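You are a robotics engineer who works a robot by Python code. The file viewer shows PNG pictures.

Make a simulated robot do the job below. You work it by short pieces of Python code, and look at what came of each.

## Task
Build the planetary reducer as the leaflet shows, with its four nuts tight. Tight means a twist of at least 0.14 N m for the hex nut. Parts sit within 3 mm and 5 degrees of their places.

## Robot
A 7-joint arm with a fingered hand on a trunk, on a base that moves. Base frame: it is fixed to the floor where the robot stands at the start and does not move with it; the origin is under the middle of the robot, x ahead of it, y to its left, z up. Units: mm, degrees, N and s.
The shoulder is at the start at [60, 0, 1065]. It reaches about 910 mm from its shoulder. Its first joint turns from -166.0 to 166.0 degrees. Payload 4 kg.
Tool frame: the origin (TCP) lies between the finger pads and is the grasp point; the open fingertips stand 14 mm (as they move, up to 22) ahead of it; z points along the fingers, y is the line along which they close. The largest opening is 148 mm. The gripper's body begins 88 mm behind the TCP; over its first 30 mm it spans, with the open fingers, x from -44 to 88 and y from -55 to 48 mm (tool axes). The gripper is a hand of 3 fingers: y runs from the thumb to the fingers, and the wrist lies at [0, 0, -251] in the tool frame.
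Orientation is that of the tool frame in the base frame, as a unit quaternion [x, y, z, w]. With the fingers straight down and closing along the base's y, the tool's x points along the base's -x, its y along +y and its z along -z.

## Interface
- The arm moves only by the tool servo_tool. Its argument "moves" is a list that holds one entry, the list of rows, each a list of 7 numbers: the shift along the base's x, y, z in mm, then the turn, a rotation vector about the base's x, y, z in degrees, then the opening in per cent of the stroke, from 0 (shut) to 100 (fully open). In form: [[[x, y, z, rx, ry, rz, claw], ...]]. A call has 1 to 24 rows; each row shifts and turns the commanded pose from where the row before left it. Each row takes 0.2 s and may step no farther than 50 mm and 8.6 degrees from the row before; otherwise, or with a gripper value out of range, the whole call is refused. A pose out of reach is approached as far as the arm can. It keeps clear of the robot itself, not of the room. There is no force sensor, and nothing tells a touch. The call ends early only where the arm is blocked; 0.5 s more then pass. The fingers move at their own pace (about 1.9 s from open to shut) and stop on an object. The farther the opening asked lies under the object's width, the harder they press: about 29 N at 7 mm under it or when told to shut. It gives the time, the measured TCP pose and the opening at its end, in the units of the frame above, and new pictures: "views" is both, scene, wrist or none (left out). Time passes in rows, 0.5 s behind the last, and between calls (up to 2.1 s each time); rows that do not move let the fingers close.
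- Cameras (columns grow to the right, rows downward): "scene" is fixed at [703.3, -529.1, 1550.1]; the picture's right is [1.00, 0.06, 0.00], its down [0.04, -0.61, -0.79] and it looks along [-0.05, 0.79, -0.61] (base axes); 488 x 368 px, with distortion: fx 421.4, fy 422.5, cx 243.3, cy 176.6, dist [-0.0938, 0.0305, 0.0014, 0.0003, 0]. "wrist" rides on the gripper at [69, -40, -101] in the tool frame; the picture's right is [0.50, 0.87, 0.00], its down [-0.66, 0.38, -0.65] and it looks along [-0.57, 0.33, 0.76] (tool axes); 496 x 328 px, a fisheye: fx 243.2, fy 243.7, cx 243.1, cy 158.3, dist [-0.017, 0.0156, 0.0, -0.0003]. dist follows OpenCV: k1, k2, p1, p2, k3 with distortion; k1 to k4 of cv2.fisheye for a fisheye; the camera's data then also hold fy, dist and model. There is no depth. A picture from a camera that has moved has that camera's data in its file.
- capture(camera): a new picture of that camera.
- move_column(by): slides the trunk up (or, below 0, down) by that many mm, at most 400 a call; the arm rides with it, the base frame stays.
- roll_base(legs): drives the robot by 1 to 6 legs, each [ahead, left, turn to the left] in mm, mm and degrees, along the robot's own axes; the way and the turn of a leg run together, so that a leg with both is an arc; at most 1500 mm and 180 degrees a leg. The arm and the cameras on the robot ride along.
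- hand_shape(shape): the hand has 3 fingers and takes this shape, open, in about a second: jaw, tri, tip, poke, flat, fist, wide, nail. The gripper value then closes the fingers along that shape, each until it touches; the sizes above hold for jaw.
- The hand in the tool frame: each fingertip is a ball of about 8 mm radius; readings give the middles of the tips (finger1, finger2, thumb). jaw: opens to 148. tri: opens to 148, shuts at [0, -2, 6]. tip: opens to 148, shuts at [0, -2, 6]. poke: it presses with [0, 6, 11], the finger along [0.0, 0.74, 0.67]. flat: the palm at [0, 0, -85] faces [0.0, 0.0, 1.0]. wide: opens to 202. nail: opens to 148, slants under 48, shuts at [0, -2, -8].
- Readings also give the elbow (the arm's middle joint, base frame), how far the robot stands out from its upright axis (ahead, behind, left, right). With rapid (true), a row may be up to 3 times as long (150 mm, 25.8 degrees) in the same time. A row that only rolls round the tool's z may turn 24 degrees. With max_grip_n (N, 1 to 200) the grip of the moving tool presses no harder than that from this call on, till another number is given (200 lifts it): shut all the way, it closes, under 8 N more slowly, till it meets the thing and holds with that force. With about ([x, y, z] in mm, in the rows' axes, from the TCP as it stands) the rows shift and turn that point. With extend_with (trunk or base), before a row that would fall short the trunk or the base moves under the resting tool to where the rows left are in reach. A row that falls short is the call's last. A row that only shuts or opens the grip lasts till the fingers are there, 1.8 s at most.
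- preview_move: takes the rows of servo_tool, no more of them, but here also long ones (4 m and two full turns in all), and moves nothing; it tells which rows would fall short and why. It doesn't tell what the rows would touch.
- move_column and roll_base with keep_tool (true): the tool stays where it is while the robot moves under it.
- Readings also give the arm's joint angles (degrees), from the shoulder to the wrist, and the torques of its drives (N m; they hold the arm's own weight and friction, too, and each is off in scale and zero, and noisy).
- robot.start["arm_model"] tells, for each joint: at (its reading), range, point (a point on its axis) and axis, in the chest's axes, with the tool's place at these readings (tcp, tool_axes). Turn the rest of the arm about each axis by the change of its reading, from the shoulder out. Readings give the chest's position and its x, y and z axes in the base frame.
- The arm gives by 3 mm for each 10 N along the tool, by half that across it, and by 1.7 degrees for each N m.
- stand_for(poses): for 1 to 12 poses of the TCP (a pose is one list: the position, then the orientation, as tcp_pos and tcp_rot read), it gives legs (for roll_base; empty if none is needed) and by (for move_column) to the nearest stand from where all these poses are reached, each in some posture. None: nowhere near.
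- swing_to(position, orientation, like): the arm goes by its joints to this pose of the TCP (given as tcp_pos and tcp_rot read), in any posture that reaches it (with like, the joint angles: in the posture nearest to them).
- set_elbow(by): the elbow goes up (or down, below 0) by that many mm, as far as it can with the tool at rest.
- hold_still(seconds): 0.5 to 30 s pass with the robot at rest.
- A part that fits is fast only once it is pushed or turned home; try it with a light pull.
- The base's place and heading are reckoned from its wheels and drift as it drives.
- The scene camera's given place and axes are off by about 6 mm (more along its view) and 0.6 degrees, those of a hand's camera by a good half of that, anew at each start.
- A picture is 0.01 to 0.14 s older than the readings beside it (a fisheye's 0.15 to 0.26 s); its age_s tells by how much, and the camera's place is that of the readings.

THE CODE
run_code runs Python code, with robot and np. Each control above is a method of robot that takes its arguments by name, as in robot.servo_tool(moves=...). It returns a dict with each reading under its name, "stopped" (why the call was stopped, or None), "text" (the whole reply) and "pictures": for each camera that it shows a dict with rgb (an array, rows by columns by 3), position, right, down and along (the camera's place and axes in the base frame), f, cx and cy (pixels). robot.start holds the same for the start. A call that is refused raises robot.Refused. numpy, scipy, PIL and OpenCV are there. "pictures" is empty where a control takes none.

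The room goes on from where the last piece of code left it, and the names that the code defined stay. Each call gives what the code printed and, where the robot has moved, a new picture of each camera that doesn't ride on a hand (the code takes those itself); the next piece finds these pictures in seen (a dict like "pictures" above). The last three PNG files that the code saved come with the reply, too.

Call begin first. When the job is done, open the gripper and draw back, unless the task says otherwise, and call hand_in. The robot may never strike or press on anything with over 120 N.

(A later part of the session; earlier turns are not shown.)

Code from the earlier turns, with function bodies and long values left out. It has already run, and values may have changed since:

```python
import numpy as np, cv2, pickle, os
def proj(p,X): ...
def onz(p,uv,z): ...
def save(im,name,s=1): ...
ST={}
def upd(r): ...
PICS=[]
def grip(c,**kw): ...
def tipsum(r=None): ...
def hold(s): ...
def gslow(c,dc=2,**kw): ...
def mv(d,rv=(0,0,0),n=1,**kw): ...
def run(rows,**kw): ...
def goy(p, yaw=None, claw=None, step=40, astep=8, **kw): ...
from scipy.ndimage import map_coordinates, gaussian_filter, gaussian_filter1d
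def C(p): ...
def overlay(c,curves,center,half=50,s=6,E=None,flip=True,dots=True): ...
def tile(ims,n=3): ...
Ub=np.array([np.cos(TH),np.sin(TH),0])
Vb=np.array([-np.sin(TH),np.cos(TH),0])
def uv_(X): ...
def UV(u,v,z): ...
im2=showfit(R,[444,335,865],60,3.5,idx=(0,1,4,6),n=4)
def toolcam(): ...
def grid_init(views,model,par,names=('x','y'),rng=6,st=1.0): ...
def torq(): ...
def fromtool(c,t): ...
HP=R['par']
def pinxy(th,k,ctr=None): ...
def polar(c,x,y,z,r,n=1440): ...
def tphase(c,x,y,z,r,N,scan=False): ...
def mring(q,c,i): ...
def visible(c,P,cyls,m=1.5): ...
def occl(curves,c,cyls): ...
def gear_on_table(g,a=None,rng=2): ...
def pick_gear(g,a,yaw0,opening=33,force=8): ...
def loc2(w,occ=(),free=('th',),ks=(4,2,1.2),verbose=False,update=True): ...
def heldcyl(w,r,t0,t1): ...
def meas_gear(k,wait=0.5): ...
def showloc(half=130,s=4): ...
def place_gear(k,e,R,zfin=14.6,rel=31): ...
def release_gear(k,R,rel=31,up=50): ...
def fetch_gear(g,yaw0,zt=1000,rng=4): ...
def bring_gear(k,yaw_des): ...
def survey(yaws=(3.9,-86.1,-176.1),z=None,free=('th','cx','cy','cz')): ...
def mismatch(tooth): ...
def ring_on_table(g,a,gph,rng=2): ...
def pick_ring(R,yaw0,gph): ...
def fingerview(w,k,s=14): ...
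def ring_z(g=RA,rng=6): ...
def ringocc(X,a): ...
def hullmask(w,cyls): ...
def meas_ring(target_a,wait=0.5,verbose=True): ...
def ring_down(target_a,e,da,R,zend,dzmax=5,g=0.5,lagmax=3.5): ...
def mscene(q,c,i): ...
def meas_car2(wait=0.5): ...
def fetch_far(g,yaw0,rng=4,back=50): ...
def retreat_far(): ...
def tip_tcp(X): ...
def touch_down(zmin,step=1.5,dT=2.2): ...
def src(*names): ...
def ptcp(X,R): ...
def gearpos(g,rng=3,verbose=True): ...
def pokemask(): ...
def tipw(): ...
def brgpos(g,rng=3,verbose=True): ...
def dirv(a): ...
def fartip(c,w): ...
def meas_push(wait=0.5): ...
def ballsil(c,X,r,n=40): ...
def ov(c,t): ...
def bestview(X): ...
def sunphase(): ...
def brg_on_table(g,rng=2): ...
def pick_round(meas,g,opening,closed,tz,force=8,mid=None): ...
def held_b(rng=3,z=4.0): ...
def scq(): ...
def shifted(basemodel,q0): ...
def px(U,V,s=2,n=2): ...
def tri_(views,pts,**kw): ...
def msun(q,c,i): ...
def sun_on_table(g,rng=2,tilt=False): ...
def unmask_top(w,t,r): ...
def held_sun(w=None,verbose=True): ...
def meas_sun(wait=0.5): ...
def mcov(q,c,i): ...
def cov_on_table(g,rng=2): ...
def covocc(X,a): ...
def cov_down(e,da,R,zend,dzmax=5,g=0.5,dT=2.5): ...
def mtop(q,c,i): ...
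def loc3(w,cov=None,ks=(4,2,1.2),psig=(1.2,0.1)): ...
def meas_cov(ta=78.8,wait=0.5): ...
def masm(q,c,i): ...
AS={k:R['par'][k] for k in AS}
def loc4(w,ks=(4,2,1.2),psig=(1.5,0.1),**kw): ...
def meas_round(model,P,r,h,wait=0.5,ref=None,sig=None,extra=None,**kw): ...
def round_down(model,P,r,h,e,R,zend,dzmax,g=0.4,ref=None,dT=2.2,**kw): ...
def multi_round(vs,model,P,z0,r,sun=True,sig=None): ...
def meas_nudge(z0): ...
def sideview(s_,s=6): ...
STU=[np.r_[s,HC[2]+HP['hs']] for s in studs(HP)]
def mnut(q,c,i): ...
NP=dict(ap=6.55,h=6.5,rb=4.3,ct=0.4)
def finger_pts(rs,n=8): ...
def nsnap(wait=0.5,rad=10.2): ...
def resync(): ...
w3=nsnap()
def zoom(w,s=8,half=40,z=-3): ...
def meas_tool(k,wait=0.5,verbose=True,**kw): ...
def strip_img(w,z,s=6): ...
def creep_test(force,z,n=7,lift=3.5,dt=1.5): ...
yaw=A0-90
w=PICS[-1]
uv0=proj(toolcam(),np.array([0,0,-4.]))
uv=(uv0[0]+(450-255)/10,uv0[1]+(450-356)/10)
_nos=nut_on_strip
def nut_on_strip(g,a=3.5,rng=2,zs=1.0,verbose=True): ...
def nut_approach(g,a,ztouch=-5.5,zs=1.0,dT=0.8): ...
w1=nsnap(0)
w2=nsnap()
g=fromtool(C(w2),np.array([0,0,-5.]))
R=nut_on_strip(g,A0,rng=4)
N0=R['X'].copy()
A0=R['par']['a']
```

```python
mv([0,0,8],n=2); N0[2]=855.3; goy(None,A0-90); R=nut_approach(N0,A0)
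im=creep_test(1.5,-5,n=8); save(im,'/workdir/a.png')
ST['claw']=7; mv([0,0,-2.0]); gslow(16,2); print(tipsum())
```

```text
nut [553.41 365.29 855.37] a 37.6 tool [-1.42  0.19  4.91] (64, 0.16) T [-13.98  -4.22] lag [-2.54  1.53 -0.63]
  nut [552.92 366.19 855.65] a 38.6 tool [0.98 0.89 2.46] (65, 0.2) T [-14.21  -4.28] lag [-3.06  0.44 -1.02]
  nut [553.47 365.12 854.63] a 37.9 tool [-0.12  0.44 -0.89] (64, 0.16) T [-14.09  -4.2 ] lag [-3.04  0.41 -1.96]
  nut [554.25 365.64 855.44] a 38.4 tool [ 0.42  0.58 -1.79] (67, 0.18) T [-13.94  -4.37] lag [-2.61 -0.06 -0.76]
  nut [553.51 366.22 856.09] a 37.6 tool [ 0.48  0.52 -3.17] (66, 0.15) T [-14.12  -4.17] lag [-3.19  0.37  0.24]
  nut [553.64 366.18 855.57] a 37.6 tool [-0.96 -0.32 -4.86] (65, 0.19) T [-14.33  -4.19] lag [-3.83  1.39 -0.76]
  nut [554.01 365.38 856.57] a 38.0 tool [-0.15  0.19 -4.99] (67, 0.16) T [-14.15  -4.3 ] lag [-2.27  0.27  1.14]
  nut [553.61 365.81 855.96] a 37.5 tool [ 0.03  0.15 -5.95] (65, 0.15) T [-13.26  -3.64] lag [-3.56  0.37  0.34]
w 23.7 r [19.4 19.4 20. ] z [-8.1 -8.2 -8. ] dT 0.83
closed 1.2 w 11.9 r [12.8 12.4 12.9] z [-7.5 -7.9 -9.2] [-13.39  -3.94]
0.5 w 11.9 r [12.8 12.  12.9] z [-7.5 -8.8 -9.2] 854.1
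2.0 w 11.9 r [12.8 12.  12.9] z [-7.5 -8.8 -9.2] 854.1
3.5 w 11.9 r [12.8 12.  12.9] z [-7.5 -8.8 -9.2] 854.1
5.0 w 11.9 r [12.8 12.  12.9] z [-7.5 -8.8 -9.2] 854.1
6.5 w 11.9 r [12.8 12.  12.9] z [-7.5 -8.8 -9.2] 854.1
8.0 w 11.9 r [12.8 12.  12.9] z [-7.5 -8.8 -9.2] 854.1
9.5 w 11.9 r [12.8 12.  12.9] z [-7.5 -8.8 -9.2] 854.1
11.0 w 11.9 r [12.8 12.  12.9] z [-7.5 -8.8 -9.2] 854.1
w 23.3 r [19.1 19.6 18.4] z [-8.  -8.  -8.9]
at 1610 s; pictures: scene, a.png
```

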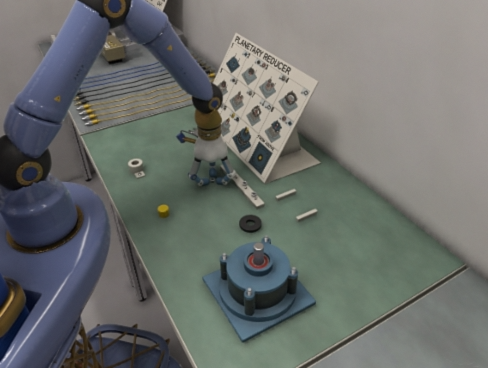

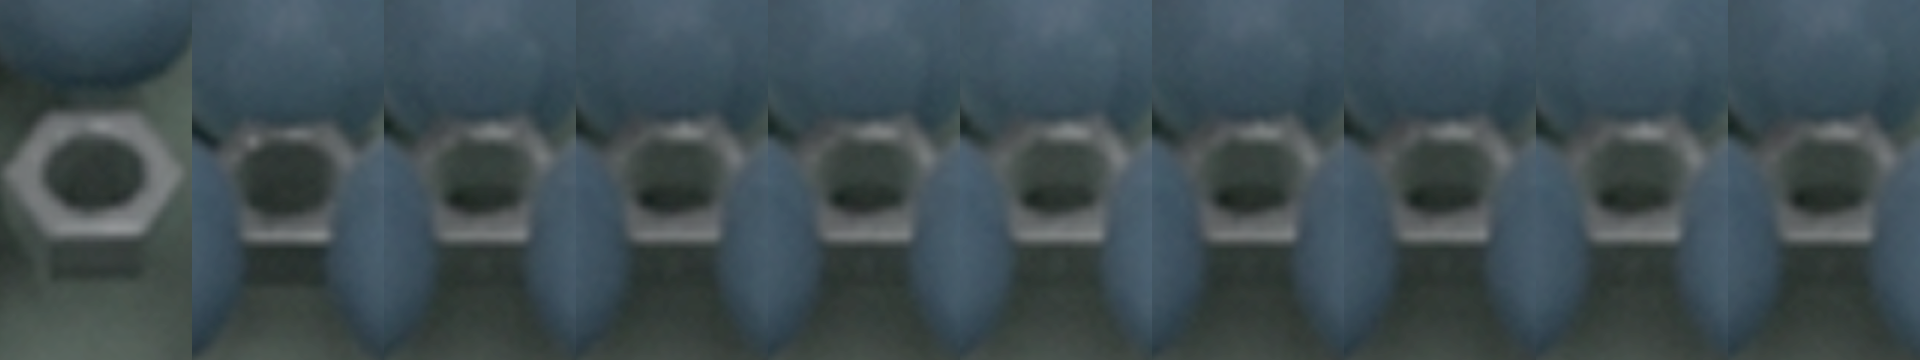

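```python
def nutprof(w):
    # height of the near top edge of the held nut, from the bright-to-dark step on the centre line (tool z)
    c=toolcam(); zs=np.arange(-9,1,0.05); out=0
    for dx in (-1.5,-0.75,0,0.75,1.5):
        P=np.array([6.5*dirv(-30)+dx*dirv(60)+[0,0,z] for z in zs]); uv=proj(c,P).astype(np.float32)
        out=out+cv2.remap(w['rgb'].astype(np.float32).mean(2),uv[None,:,0],uv[None,:,1],cv2.INTER_CUBIC)[0]/5
    g=gaussian_filter1d(out,5,order=1,mode='nearest'); m=(zs>-7.5)&(zs<-2); i=np.argmin(np.where(m,g,9)); return round(zs[i],2),round(float(-g[i]*20),0)
print([nutprof(w) for w in PICS[-10:] if w['model']=='fisheye'],[nutprof(w) for w in (w1,w2,w3)][2])
mv([0,0,4],n=2); R=nut_on_strip(N0,A0,rng=3); N0=R['X'].copy(); N0[2]=855.4; A0=R['par']['a']; goy(None,A0-90); R=nut_approach(N0,A0)
grip(0,max_grip_n=1.5); hold(0.5); ws=[nsnap(0)]; print(tipsum(),nutprof(ws[-1]))
def chk(tag=''):
    ws.append(nsnap()); print(tag,round(ST['r']['clock'],1),tipsum(),nutprof(ws[-1]),ST['p'][2]); assert ST['r']['gripper_width']>8,'lost'
mv([0,0,4],n=2); chk('up')
mv([0,0,6],n=1); chk('up2')
mv(-Ub*45,n=3); chk('side'); mv([0,0,0],[0,0,-32],n=4); chk('turn'); mv([0,0,0],[0,0,32],n=4); chk('turn')
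mv([0,0,-4],n=1); chk('down'); mv([0,0,10],n=1); chk('up3'); mv([0,0,-10],n=2); chk('down')
save(np.hstack([strip_img(w,-5) for w in ws]),'/workdir/a.png')
```

```text
[(np.float64(-6.0), 49.0), (np.float64(-5.2), 48.0), (np.float64(-5.25), 42.0), (np.float64(-5.2), 41.0), (np.float64(-5.2), 43.0), (np.float64(-5.25), 46.0), (np.float64(-5.25), 42.0), (np.float64(-5.2), 42.0), (np.float64(-5.2), 43.0), (np.float64(-5.2), 42.0)] (np.float64(-5.0), 15.0)
  nut [552.1  365.44 855.04] a 37.1 tool [ 1.63  0.18 -1.14] (65, 0.16) T [-13.98  -4.23] lag [-3.66 -1.43 -1.36]
  nut [552.87 364.7  855.1 ] a 37.0 tool [ 0.4  -0.36  0.08] (66, 0.17) T [-14.08  -4.35] lag [-3.26 -1.13 -0.16]
  nut [552.43 365.01 854.67] a 37.1 tool [-0.47 -0.96  3.29] (64, 0.14) T [-13.88  -4.32] lag [-2.83  0.77 -1.18]
  nut [552.1  366.74 855.52] a 37.3 tool [ 0.02 -0.4  -1.35] (65, 0.19) T [-14.26  -4.26] lag [-3.29  2.64 -0.09]
  nut [552.53 366.41 855.79] a 37.9 tool [ 0.25 -0.54 -3.59] (66, 0.16) T [-14.08  -4.17] lag [-2.06  1.92 -1.19]
  nut [552.62 366.35 855.68] a 37.4 tool [ 0.14 -0.52 -3.48] (65, 0.15) T [-13.98  -4.21] lag [-1.83  1.98 -0.39]
  nut [552.1  365.35 856.32] a 37.7 tool [ 0.43  0.88 -5.83] (63, 0.19) T [-13.96  -4.2 ] lag [-3.83  0.36 -0.59]
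  nut [552.33 366.12 855.97] a 37.0 tool [-0.   -0.53 -5.81] (63, 0.22) T [-14.34  -4.16] lag [-2.6   1.81  0.31]
  nut [552.81 366.32 856.  ] a 36.9 tool [-0.22 -0.51 -5.89] (68, 0.23) T [-13.06  -3.3 ] lag [-2.24  2.04  1.01]
w 23.7 r [19.6 20.2 20. ] z [-8.1 -8.1 -7.8] dT 1.20
w 12.3 r [12.2 12.4 14. ] z [-8.9 -9.1 -9.1] (np.float64(-5.2), 44.0)
up 1621.7 w 12.4 r [13.7 12.4 14. ] z [-8.3 -9.1 -9.1] (np.float64(-5.1), 30.0) 851.2
up2 1622.8 w 12.4 r [13.7 12.4 14. ] z [-8.3 -9.1 -9.1] (np.float64(-5.1), 28.0) 856.8
side 1624.3 w 2.0 r [8.9 8.4 9.6] z [-7.1 -7.9 -8.2] (np.float64(-3.4), 7.0) 858.8
Traceback (most recent call last):
  File "code179", line 15, in <module>
    mv(-Ub*45,n=3); chk('side'); mv([0,0,0],[0,0,-32],n=4); chk('turn'); mv([0,0,0],[0,0,32],n=4); chk('turn')
                    ~~~^^^^^^^^
  File "code179", line 12, in chk
    ws.append(nsnap()); print(tag,round(ST['r']['clock'],1),tipsum(),nutprof(ws[-1]),ST['p'][2]); assert ST['r']['gripper_width']>8,'lost'
                                                                                                         ^^^^^^^^^^^^^^^^^^^^^^^^^^
AssertionError: lost
at 1624 s; pictures: scene
```

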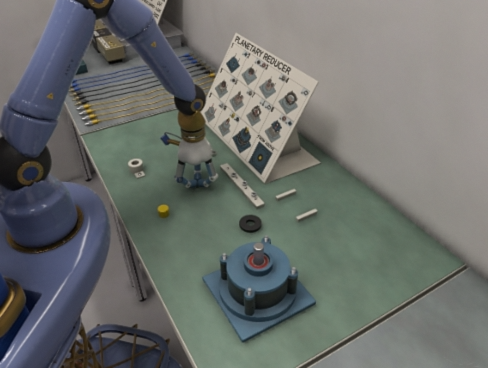

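```python
im=np.hstack([strip_img(w,-5) for w in ws]); mv([0,0,35],n=4); grip(40,max_grip_n=8); w=nsnap()
save(im,'/workdir/a.png',2); save(w['rgb'][::-1,::-1].copy(),'/workdir/b.png',2)
```

```text
at 1627 s; pictures: scene, a.png, b.png
```

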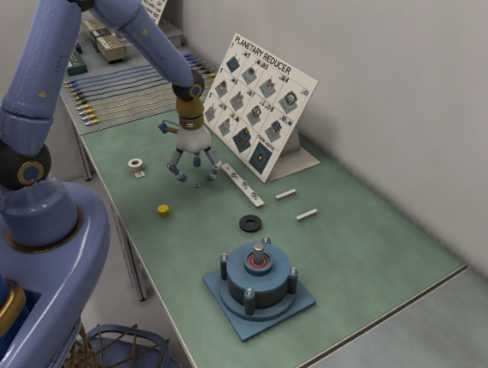

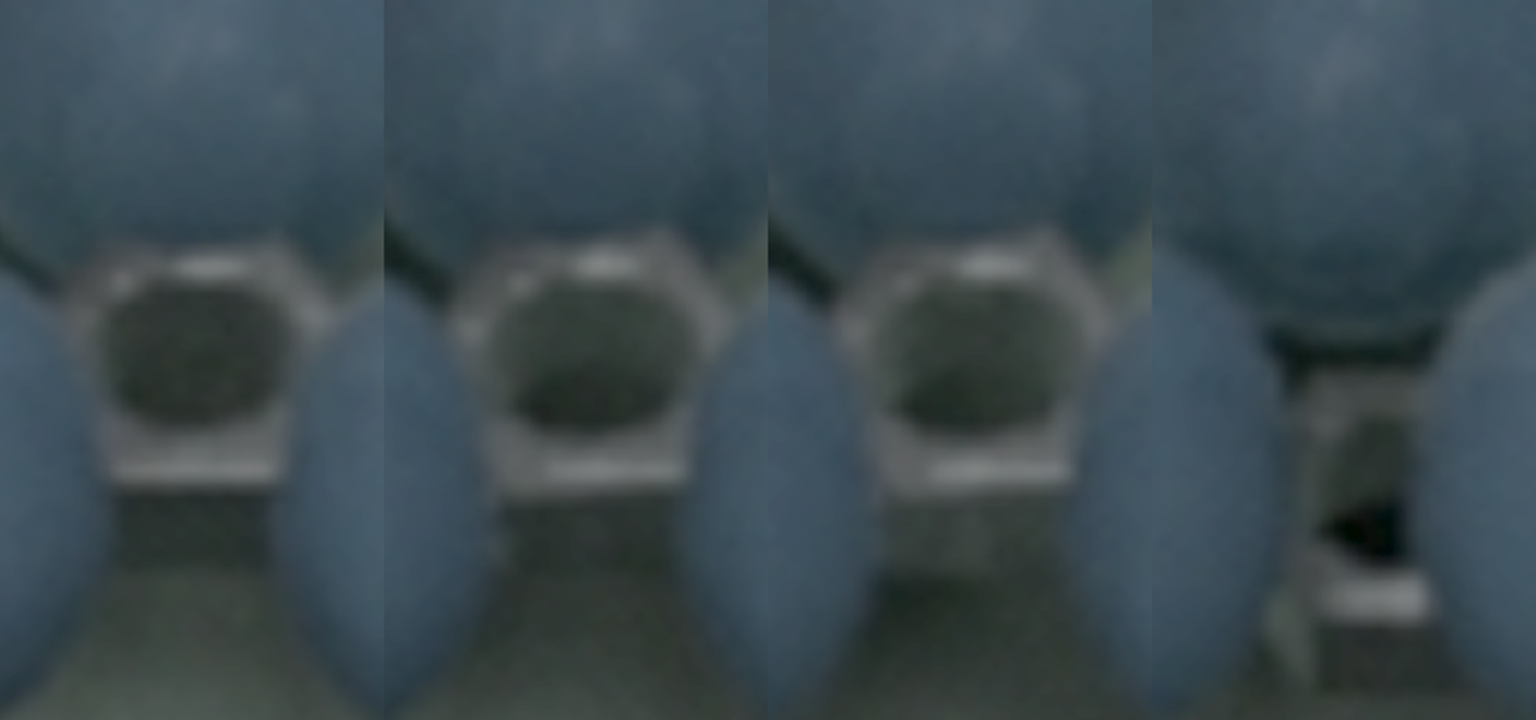

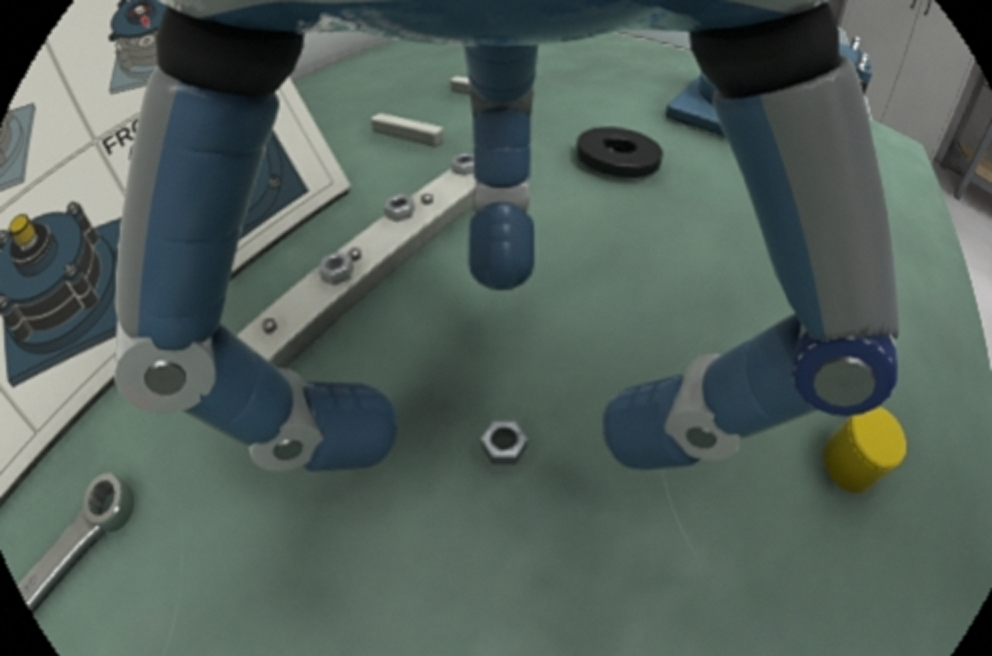

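```python
g=onz(C(w),px(504,439)[1],855.4); N0=g.copy(); grip(16); goy([g[0],g[1],868],step=10)
def refind(rng=3):
    global N0,A0
    w=nsnap(); par=grid_init([w],mnut,dict(NP,x=N0[0],y=N0[1],z=855.4,a=A0),names=('x','y','a'),rng=(rng,rng,30),st=(0.8,0.8,6))
    R=nut_on_strip(np.array([par['x'],par['y'],855.4]),par['a'],rng=1); N0=R['X'].copy(); N0[2]=855.4; A0=R['par']['a']
    A0=37+((A0-37+30)%60-30); goy(None,A0-90)
def trial(close,dT=1.0,n=4):
    import io,contextlib
    with contextlib.redirect_stdout(io.StringIO()):
        refind(); R=nut_approach(N0,A0,dT=dT)
    print('touch',R['t'],'dT %.1f'%(torq()[1]-R['T0']),nutprof(R['cams'][0]))
    close(); ws=[nsnap()]; print(' closed',tipsum(),nutprof(ws[-1]),'dT %.1f'%(torq()[1]-R['T0']))
    zc=ST['cp'][2]; mv([0,0,6],n=3); ok=True
    for i in range(n+1):
        if i:
            c_=ST['claw']; run([[0,0,2,0,0,0,c_],[8,0,0,0,0,5,c_],[-8,8,0,0,0,-5,c_],[0,-8,0,0,0,0,c_],[0,0,-2,0,0,0,c_]])
        ws.append(nsnap()); print('  ',i,tipsum(),nutprof(ws[-1]),ST['p'][2])
        if min(np.hypot(*np.array(ST['r']['fingertips'])[:,:2].T))<9.5: ok=False; break
    if ok: mv([0,0,-3.5],n=2)
    ST['claw']=max(6,ST['claw']); gslow(16,2); mv([0,0,12],n=2)
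    return ok,np.hstack([strip_img(w,-5) for w in ws])
ok,im1=trial(lambda:grip(0,max_grip_n=5))
save(im1,'/workdir/a.png',1.5)
```

```text
touch [ 0.9  -0.66 -6.71] dT 1.0 (np.float64(-5.2), 59.0)
 closed w 10.7 r [11.9 13.  12.8] z [-9.1 -9.4 -9. ] (np.float64(-5.25), 41.0) dT 1.5
   0 w 0.5 r [8.2 8.4 7.7] z [-8.4 -7.6 -8.2] (np.float64(-4.3), 1.0) 855.8
at 1645 s; pictures: scene, a.png
```

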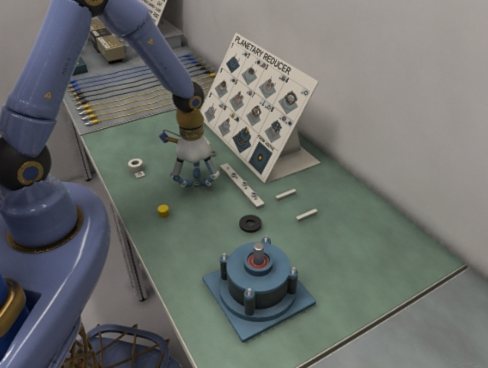

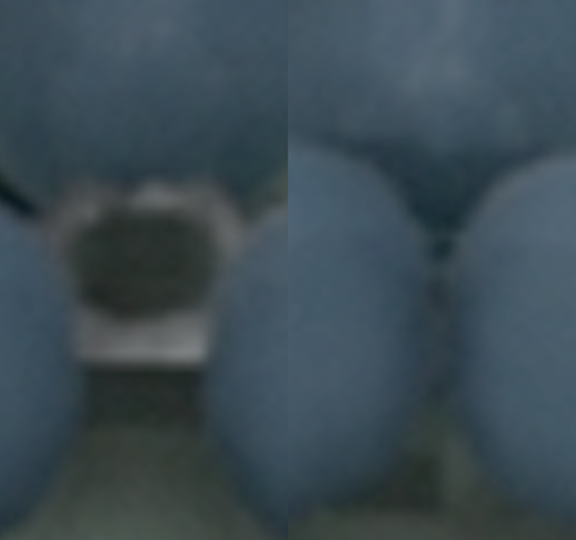

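```python
def slowclose(c,f):
    def fn(): gslow(11,2.5,max_grip_n=f); gslow(c,0.5)
    return fn
ok,im1=trial(slowclose(6.5,1.0),dT=0.6)
ok,im2=trial(slowclose(2.0,200),dT=1.0)
save(tile([im1,im2],1),'/workdir/a.png',1.5)
```

```text
Traceback (most recent call last):
  File "code182", line 4, in <module>
    ok,im1=trial(slowclose(6.5,1.0),dT=0.6)
           ~~~~~^^^^^^^^^^^^^^^^^^^^^^^^^^^
  File "code181", line 10, in trial
    refind(); R=nut_approach(N0,A0,dT=dT)
    ~~~~~~^^
  File "code181", line 5, in refind
    R=nut_on_strip(np.array([par['x'],par['y'],855.4]),par['a'],rng=1); N0=R['X'].copy(); N0[2]=855.4; A0=R['par']['a']
  File "code176", line 5, in nut_on_strip
    R=_nos(g,a,rng,zs,verbose); assert R['q'][0]>=42 and R['q'][1]<0.3,'poor nut fit'; return R
                                       ^^^^^^^^^^^^^^^^^^^^^^^^^^^^^^^
AssertionError: poor nut fit
at 1646 s; pictures: scene
```

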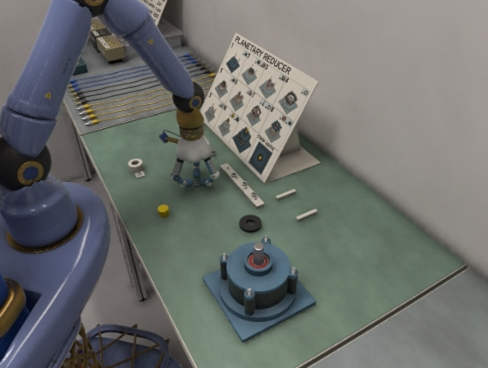

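```python
w0=PICS[-1]; grip(40,max_grip_n=8); w=nsnap()
save(np.hstack([cv2.resize(x['rgb'][::-1,::-1],(992,656),interpolation=cv2.INTER_CUBIC) for x in (w0,w)]),'/workdir/a.png')
```

```text
at 1648 s; pictures: scene, a.png
```

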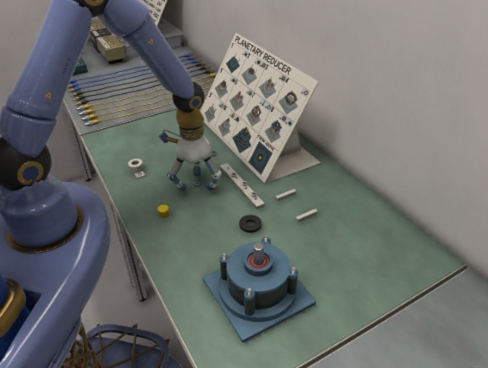

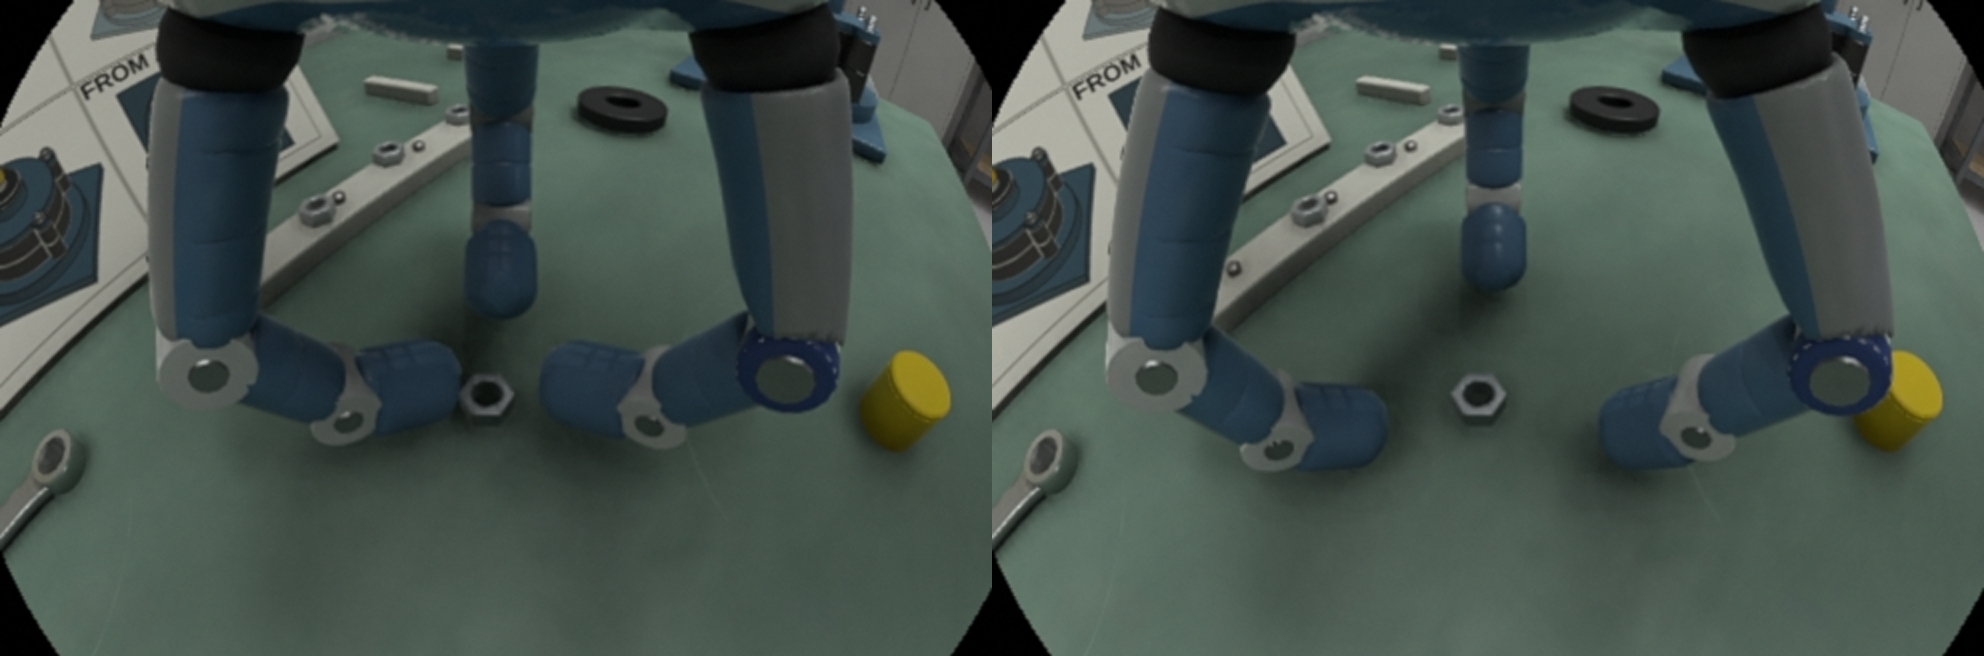

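```python
def refind(rng=7):
    global N0,A0
    grip(26,max_grip_n=8); w=nsnap(); par=grid_init([w],mnut,dict(NP,x=N0[0],y=N0[1],z=855.4,a=A0),names=('x','y'),rng=(rng,rng),st=(1,1))
    par=grid_init([w],mnut,par,names=('x','y','a'),rng=(2,2,30),st=(0.7,0.7,6))
    R=nut_on_strip(np.array([par['x'],par['y'],855.4]),par['a'],rng=1); N0=R['X'].copy(); N0[2]=855.4; A0=R['par']['a']
    A0=37+((A0-37+30)%60-30); goy(ST['cp']+ST['cR'].apply(R['t']*[1,1,0]),A0-90,claw=16); hold(0.5)
ok,im1=trial(slowclose(6.5,1.0),dT=0.6)
ok,im2=trial(slowclose(2.0,200),dT=1.0)
save(tile([im1,im2],1),'/workdir/a.png',1.5)
```

```text
touch [ 0.67 -0.87 -5.04] dT 0.7 (np.float64(-3.15), 42.0)
 closed w 12.9 r [13.5 13.8 14.5] z [-9.2 -8.1 -8.3] (np.float64(-5.0), 39.0) dT 0.2
   0 w 10.1 r [12.9 12.1 13.3] z [-7.3 -8.3 -8.2] (np.float64(-7.35), 4.0) 855.2
   1 w 10.4 r [12.9 12.1 13.3] z [-7.3 -8.3 -8.2] (np.float64(-6.55), 4.0) 855.5
   2 w 10.4 r [12.9 12.1 13.3] z [-7.3 -8.3 -8.2] (np.float64(-7.5), 4.0) 854.5
   3 w 10.4 r [12.9 12.1 13.3] z [-7.3 -8.3 -8.2] (np.float64(-7.5), 5.0) 854.7
   4 w 10.4 r [12.9 12.1 13.3] z [-7.3 -8.3 -8.2] (np.float64(-7.5), 4.0) 855.0
touch [-0.59  0.45 -5.7 ] dT 1.0 (np.float64(-6.2), 45.0)
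 closed w 11.1 r [11.4 11.7 12.5] z [-10.3  -9.6  -8.8] (np.float64(-6.05), 49.0) dT 0.1
   0 w 10.8 r [11.4 11.7 12.5] z [-10.3  -9.6  -8.8] (np.float64(-6.05), 42.0) 853.8
   1 w 10.5 r [11.4 11.7 12.5] z [-10.3  -9.6  -8.8] (np.float64(-6.1), 32.0) 853.9
   2 w 10.5 r [11.4 11.7 12.5] z [-10.3  -9.6  -8.8] (np.float64(-6.1), 30.0) 854.8
   3 w 10.5 r [11.4 11.7 12.5] z [-10.3  -9.6  -8.8] (np.float64(-6.1), 31.0) 855.1
   4 w 10.5 r [11.4 11.7 12.5] z [-10.3  -9.6  -8.8] (np.float64(-6.15), 31.0) 855.0
at 1705 s; pictures: scene, a.png
```

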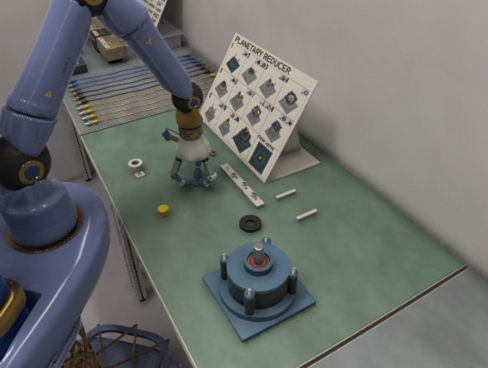

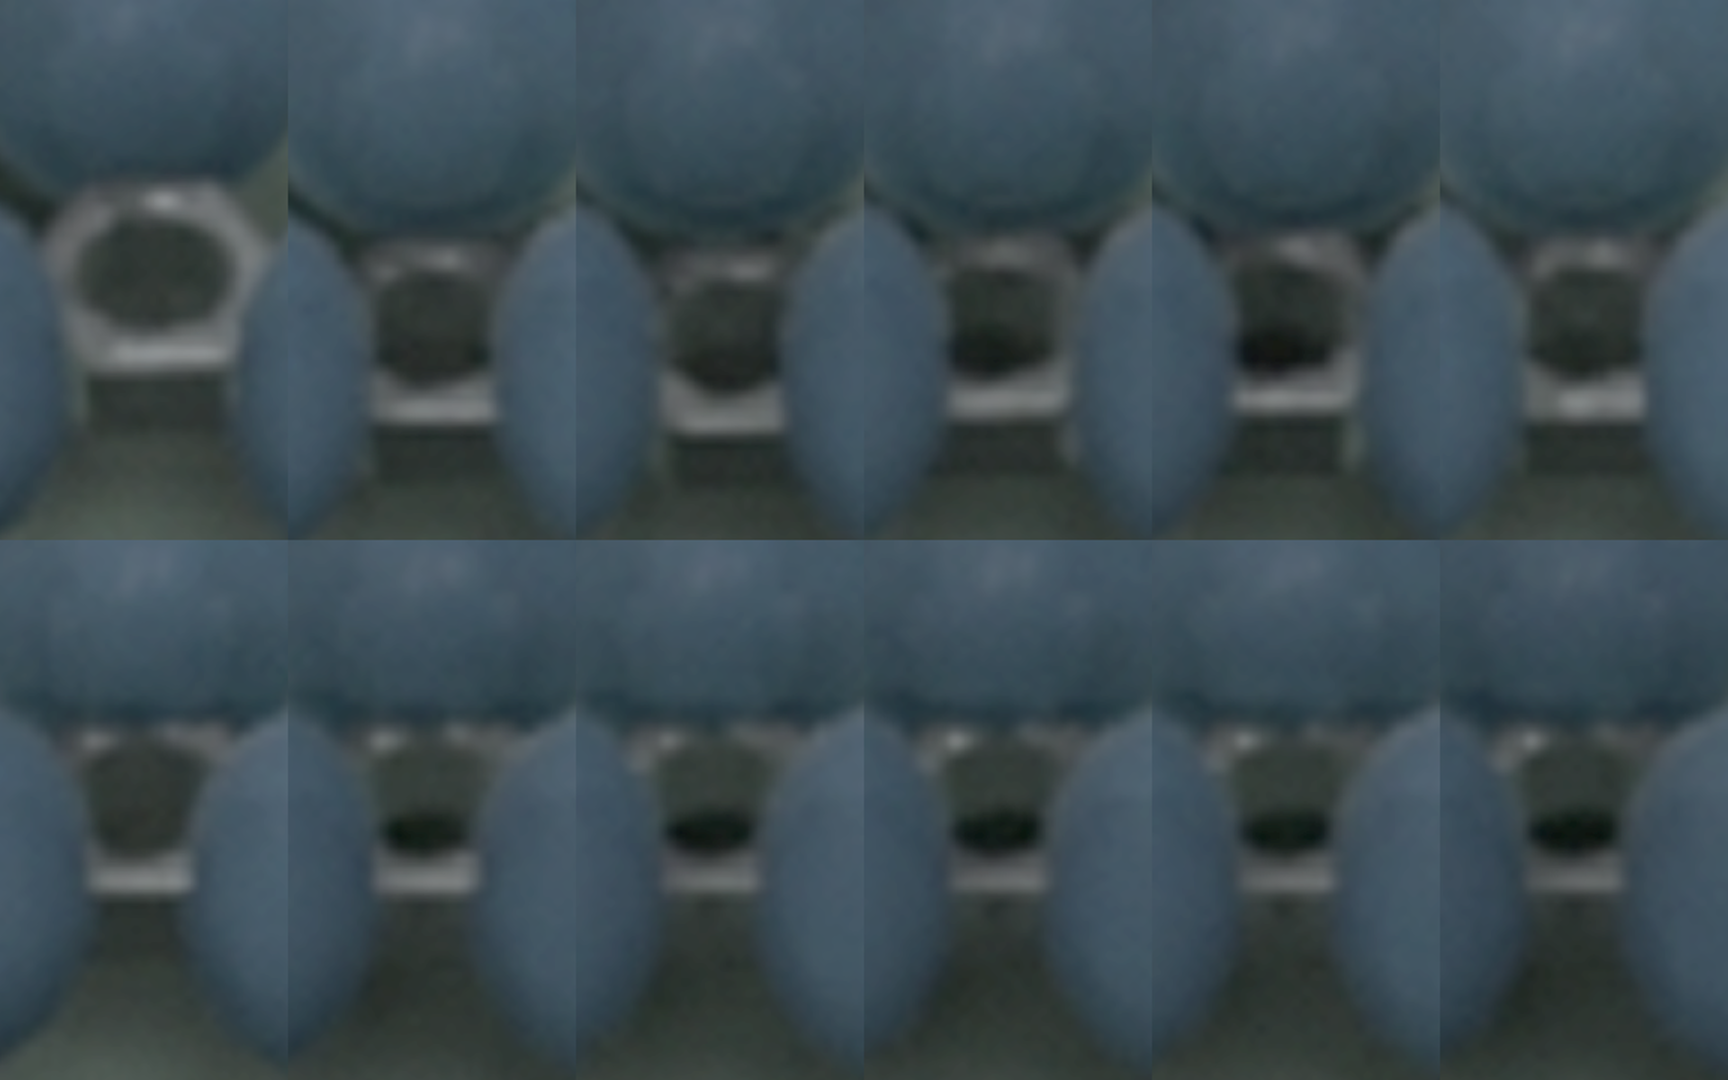

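```python
import io,contextlib
def quiet(f,*a,**k):
    with contextlib.redirect_stdout(io.StringIO()): return f(*a,**k)
def firm_pick(g,a,dT=1.0):
    R=quiet(nut_approach,g,a,dT=dT); print('touch',R['t'],'dT %.1f'%(torq()[1]-R['T0']))
    gslow(11,2.5,max_grip_n=200); gslow(2.0,0.5); w=nsnap(); z0=nutprof(w); print(' closed',tipsum(),z0)
    mv([0,0,6],n=3); return z0[0]
def nchk(z0,tag=''):
    w=nsnap(); z=nutprof(w); print('  ',tag,round(ST['r']['clock'],1),tipsum(),z); ST['w']=w
    assert abs(z[0]-z0)<0.5 and z[1]>12 and ST['r']['gripper_width']>8,'nut moved'
quiet(refind); z0=firm_pick(N0,A0); nchk(z0,'up')
mv([0,0,5]); nchk(z0,'up2'); mv(-Vb*45,n=3); nchk(z0,'side'); goy(None,-66.2); nchk(z0,'turn')
k=1; phi=HP['ha']+90*k; s=STU[k]
p1=np.r_[(s+dirv(phi)*95)[:2],885]; print(uv_(p1))
goy(np.r_[ST['cp'][:2],895],step=8); nchk(z0,'up3')
goy(UV(575,-190,895),step=14); goy(p1+[0,0,10],step=14); nchk(z0,'near'); goy(np.r_[p1[:2],s[2]+14],step=10); goy(s+[0,0,12],step=10); nchk(z0,'over')
e=meas_tool(k)
save(np.hstack([overlay(ST['c'],masm(AS,ST['c'],0),np.array([243.,170]),160,4),np.vstack([zoom(ST['w'])]*1+[np.zeros((640,640,3),np.uint8)])]),'/workdir/a.png')
```

```text
touch [ 0.45 -0.11 -6.23] dT 1.2
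 closed w 10.8 r [11.5 12.  12.2] z [-10.2 -10.   -8.6] (np.float64(-6.05), 37.0)
   up 1722.9 w 10.8 r [11.5 12.  12.2] z [-10.2 -10.   -8.6] (np.float64(-6.05), 37.0)
   up2 1724.1 w 10.8 r [11.5 12.  12.2] z [-10.2 -10.   -8.6] (np.float64(-6.1), 39.0)
   side 1725.5 w 10.8 r [11.5 12.  12.2] z [-10.2 -10.   -8.6] (np.float64(-6.05), 51.0)
  off by [-4.1  -0.54 -0.71]
   turn 1726.7 w 10.8 r [11.5 12.  12.2] z [-10.2 -10.   -8.6] (np.float64(-6.1), 44.0)
[ 466. -263.]
   up3 1728.6 w 10.8 r [11.5 12.  12.2] z [-10.2 -10.   -8.6] (np.float64(-6.05), 50.0)
   near 1734.4 w 10.7 r [11.5 12.  12.2] z [-10.2 -10.   -8.6] (np.float64(-6.1), 22.0)
  off by [-3.42  3.51  1.  ]
   over 1739.1 w 10.7 r [11.5 12.  12.2] z [-10.2 -10.   -8.6] (np.float64(-6.0), 39.0)
t1739.6 tcp-stud [-2.91  2.08 11.62] tilt [0.3 0.4] (193, 0.26) [ 0.01  0.34 -0.45] T [-10.88  -5.1    0.02] lag [-3.41  0.74 -0.1 ] w 10.7 r [11.5 12.  12.2] z [-10.2 -10.   -8.6]
at 1740 s; pictures: scene, a.png
```

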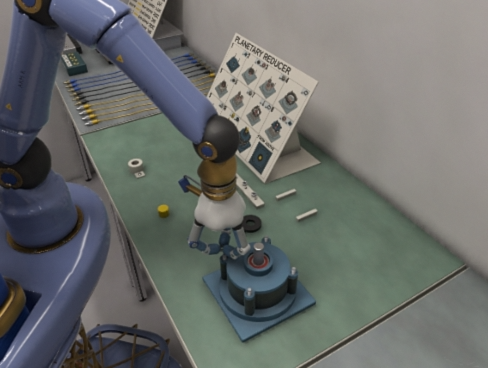

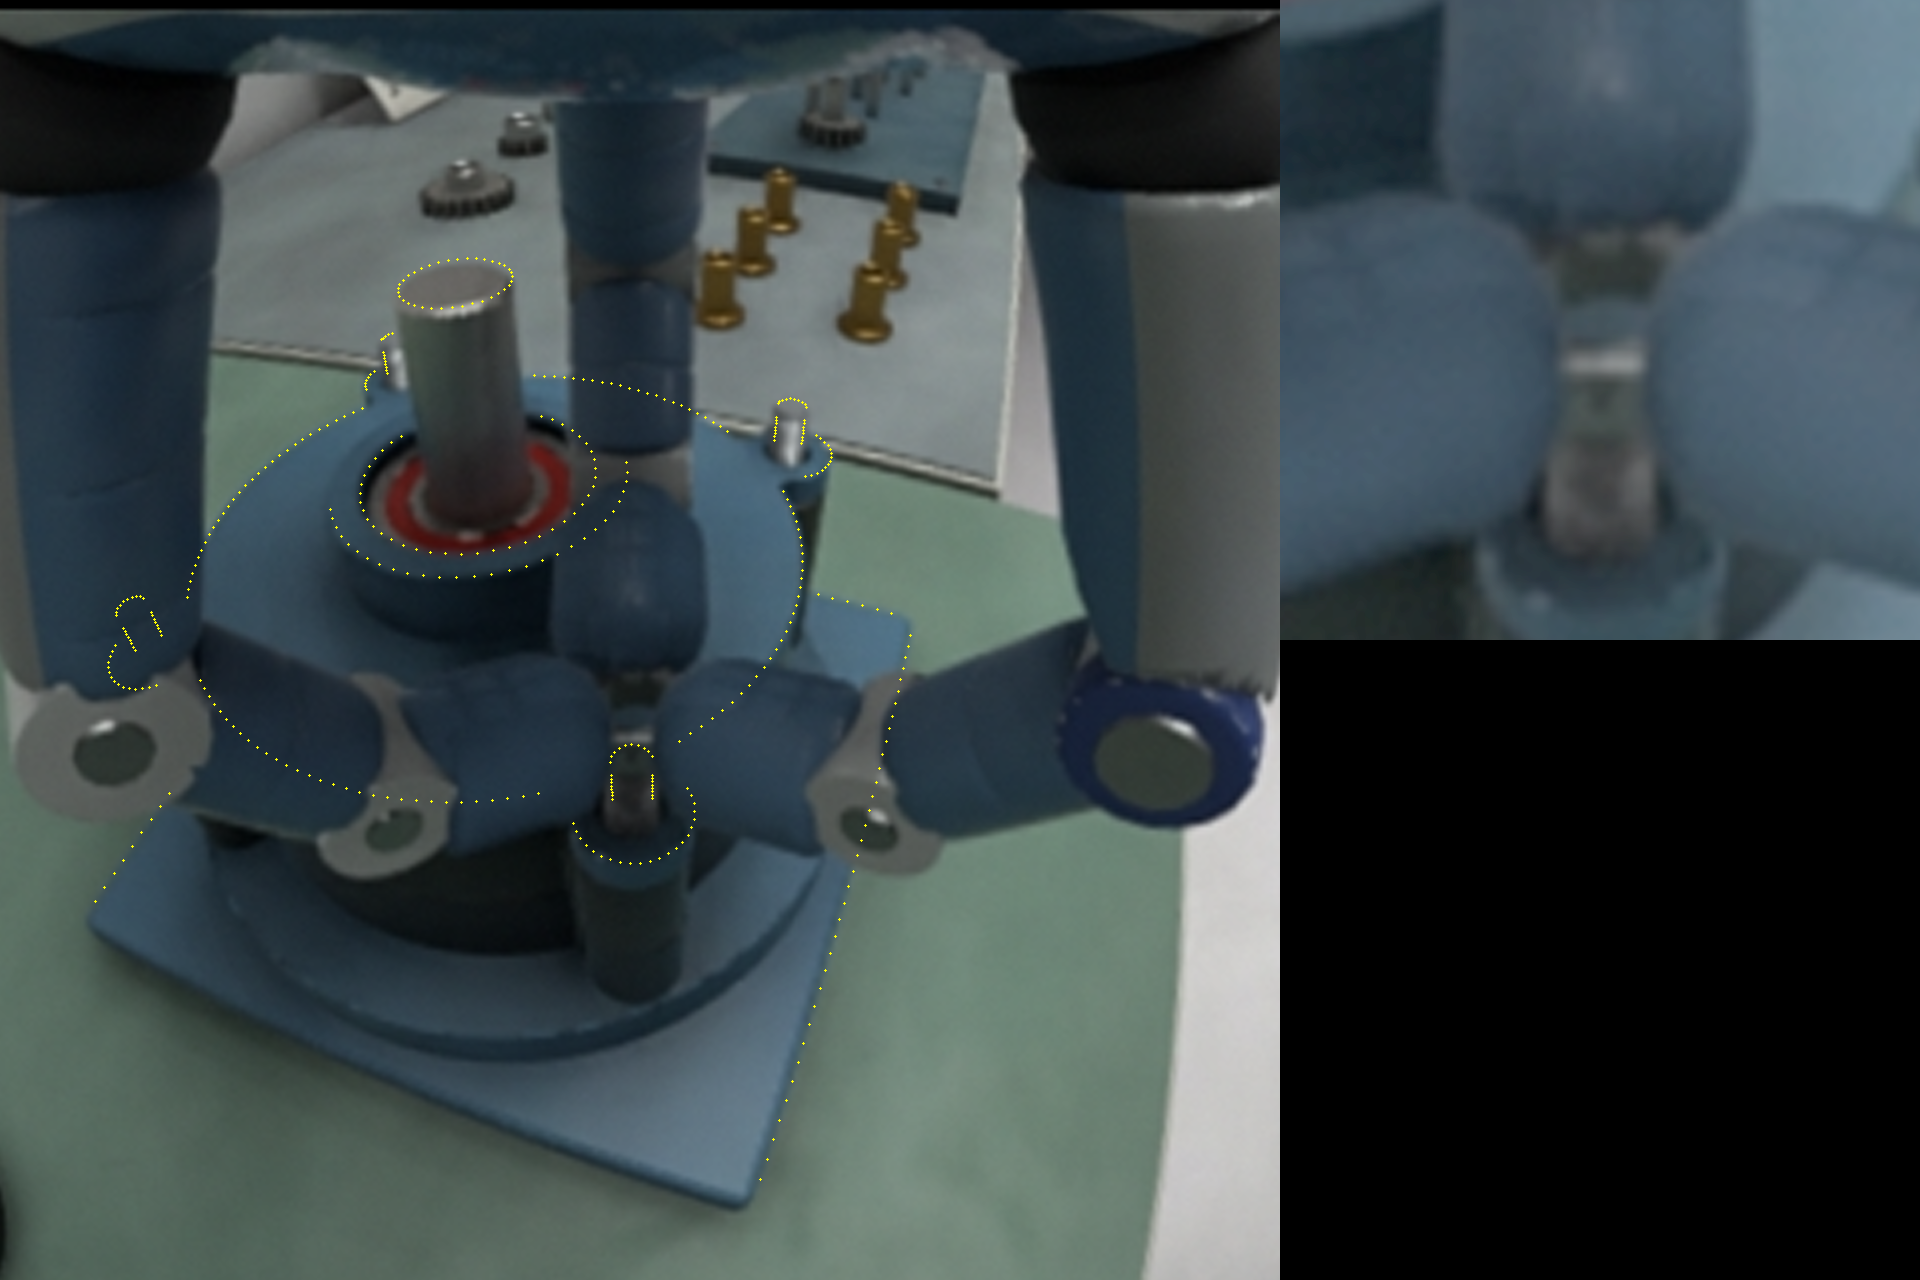

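```python
def align(k,z,tol=0.45,n=8,e=None,**kw):
    if e is None: e=meas_tool(k,**kw)
    for i in range(n):
        d=np.hypot(e[0],e[1])
        if d<tol and abs(e[2]-z)<1.2: break
        g=0.8 if d>2 else 0.55; gz=0.9 if abs(e[2]-z)>3 else 0.35
        mv([-g*e[0],-g*e[1],gz*(z-e[2])],n=2 if abs(e[2]-z)>4 else 1); e=meas_tool(k,**kw)
    return e
e=align(k,3.2,e=e); T0=torq()[1]; ims=[zoom(ST['w'],6)]
for i in range(8):
    mv([-0.4*e[0],-0.4*e[1],-1.3]); e=meas_tool(k); z=nutprof(ST['w']); print('     ',z,'dT %.1f'%(torq()[1]-T0)); ims.append(zoom(ST['w'],6))
    if torq()[1]-T0>0.9 or e[2]<-6 or z[0]<z0-0.6: break
save(tile(ims,4),'/workdir/a.png')
```

```text
t1740.7 tcp-stud [0.09 0.73 3.92] tilt [0.4 0.4] (193, 0.28) [1.41 0.59 0.7 ] T [-11.24  -5.     0.  ] lag [-3.94  1.91 -1.62] w 10.7 r [11.5 12.  12.2] z [-10.2 -10.   -8.6]
t1741.5 tcp-stud [0.09 0.74 3.83] tilt [0.4 0.3] (193, 0.25) [1.49 0.44 0.7 ] T [-11.04  -5.06   0.  ] lag [-3.89  2.41 -1.37] w 10.7 r [11.5 12.  12.2] z [-10.2 -10.   -8.6]
t1742.4 tcp-stud [-0.7   0.41  3.53] tilt [0.3 0.4] (185, 0.27) [ 1.03 -0.31  0.24] T [-10.94  -5.16  -0.01] lag [-4.14  2.82 -0.75] w 10.7 r [11.5 12.  12.2] z [-10.2 -10.   -8.6]
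t1743.2 tcp-stud [-0.6   0.25  3.46] tilt [0.4 0.4] (190, 0.31) [ 1.11 -0.47  0.16] T [-11.13  -5.07  -0.02] lag [-4.52  3.04 -0.63] w 10.7 r [11.5 12.  12.2] z [-10.2 -10.   -8.6]
t1744.4 tcp-stud [ 0.93 -0.18  3.64] tilt [0.3 0.4] (195, 0.29) [1.03 0.66 0.38] T [-11.29  -5.17   0.02] lag [-2.95  1.78 -0.94] w 9.7 r [12.1 12.  12.2] z [ -8.8 -10.   -8.6]
t1745.4 tcp-stud [-0.06 -0.33  3.51] tilt [0.3 0.4] (200, 0.3) [1.46 0.24 0.63] T [-11.02  -5.13   0.  ] lag [-3.54  1.88 -0.29] w 9.7 r [12.1 12.  12.2] z [ -8.8 -10.   -8.6]
t1746.4 tcp-stud [0.19 0.44 2.13] tilt [0.3 0.4] (185, 0.23) [0.52 0.46 0.3 ] T [-11.19  -5.06   0.02] lag [-2.76  2.15 -0.59] w 9.7 r [12.1 12.  12.2] z [ -8.8 -10.   -8.6]
      (np.float64(-5.95), 37.0) dT -0.2
t1747.5 tcp-stud [0.18 0.3  0.7 ] tilt [0.3 0.3] (188, 0.29) [ 0.9   0.68 -0.45] T [-11.2   -4.96   0.02] lag [-3.39  2.52 -0.19] w 9.7 r [12.1 12.  12.2] z [ -8.8 -10.   -8.6]
      (np.float64(-5.95), 33.0) dT -0.2
t1748.5 tcp-stud [ 0.13 -0.47 -0.33] tilt [0.3 0.4] (181, 0.23) [ 1.56  0.92 -0.36] T [-11.28  -4.96   0.  ] lag [-4.41  1.14  0.51] w 9.7 r [12.1 12.  12.2] z [ -8.8 -10.   -8.6]
      (np.float64(-5.95), 35.0) dT -0.3
t1749.5 tcp-stud [ 0.38 -0.45 -0.75] tilt [0.3 0.4] (173, 0.25) [ 1.84  0.67 -0.15] T [-10.42  -4.59   0.03] lag [-4.36  1.15  1.21] w 9.8 r [12.1 12.  12.2] z [ -8.8 -10.   -8.6]
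      (np.float64(-6.05), 34.0) dT 0.6
t1750.6 tcp-stud [ 0.06 -0.27 -3.  ] tilt [0.3 0.4] (188, 0.31) [0.93 0.04 0.48] T [-11.44  -5.1    0.02] lag [-3.11  1.87 -0.39] w 9.7 r [12.1 12.  12.2] z [ -8.8 -10.   -8.6]
      (np.float64(-6.0), 31.0) dT -0.4
t1751.3 tcp-stud [ 0.12 -0.19 -2.96] tilt [0.3 0.4] (188, 0.34) [1.   0.15 0.52] T [-11.2   -5.06   0.02] lag [-3.09  1.76  0.91] w 9.7 r [12.1 12.  12.2] z [ -8.8 -10.   -8.6]
      (np.float64(-5.95), 32.0) dT -0.2
t1752.4 tcp-stud [ 0.13  0.16 -4.77] tilt [0.3 0.4] (186, 0.24) [0.5  0.58 0.25] T [-11.26  -4.96   0.03] lag [-2.14  1.68  0.31] w 9.6 r [12.1 12.  12.2] z [ -8.8 -10.   -8.6]
      (np.float64(-5.95), 34.0) dT -0.2
t1753.4 tcp-stud [ 0.37  0.18 -6.02] tilt [0.3 0.4] (181, 0.3) [0.62 0.56 0.02] T [-11.15  -4.98  -0.02] lag [-2.09  1.95  0.31] w 9.8 r [12.1 11.8 12.2] z [-8.8 -9.9 -8.6]
      (np.float64(-5.25), 25.0) dT -0.1
at 1753 s; pictures: scene, a.png
```

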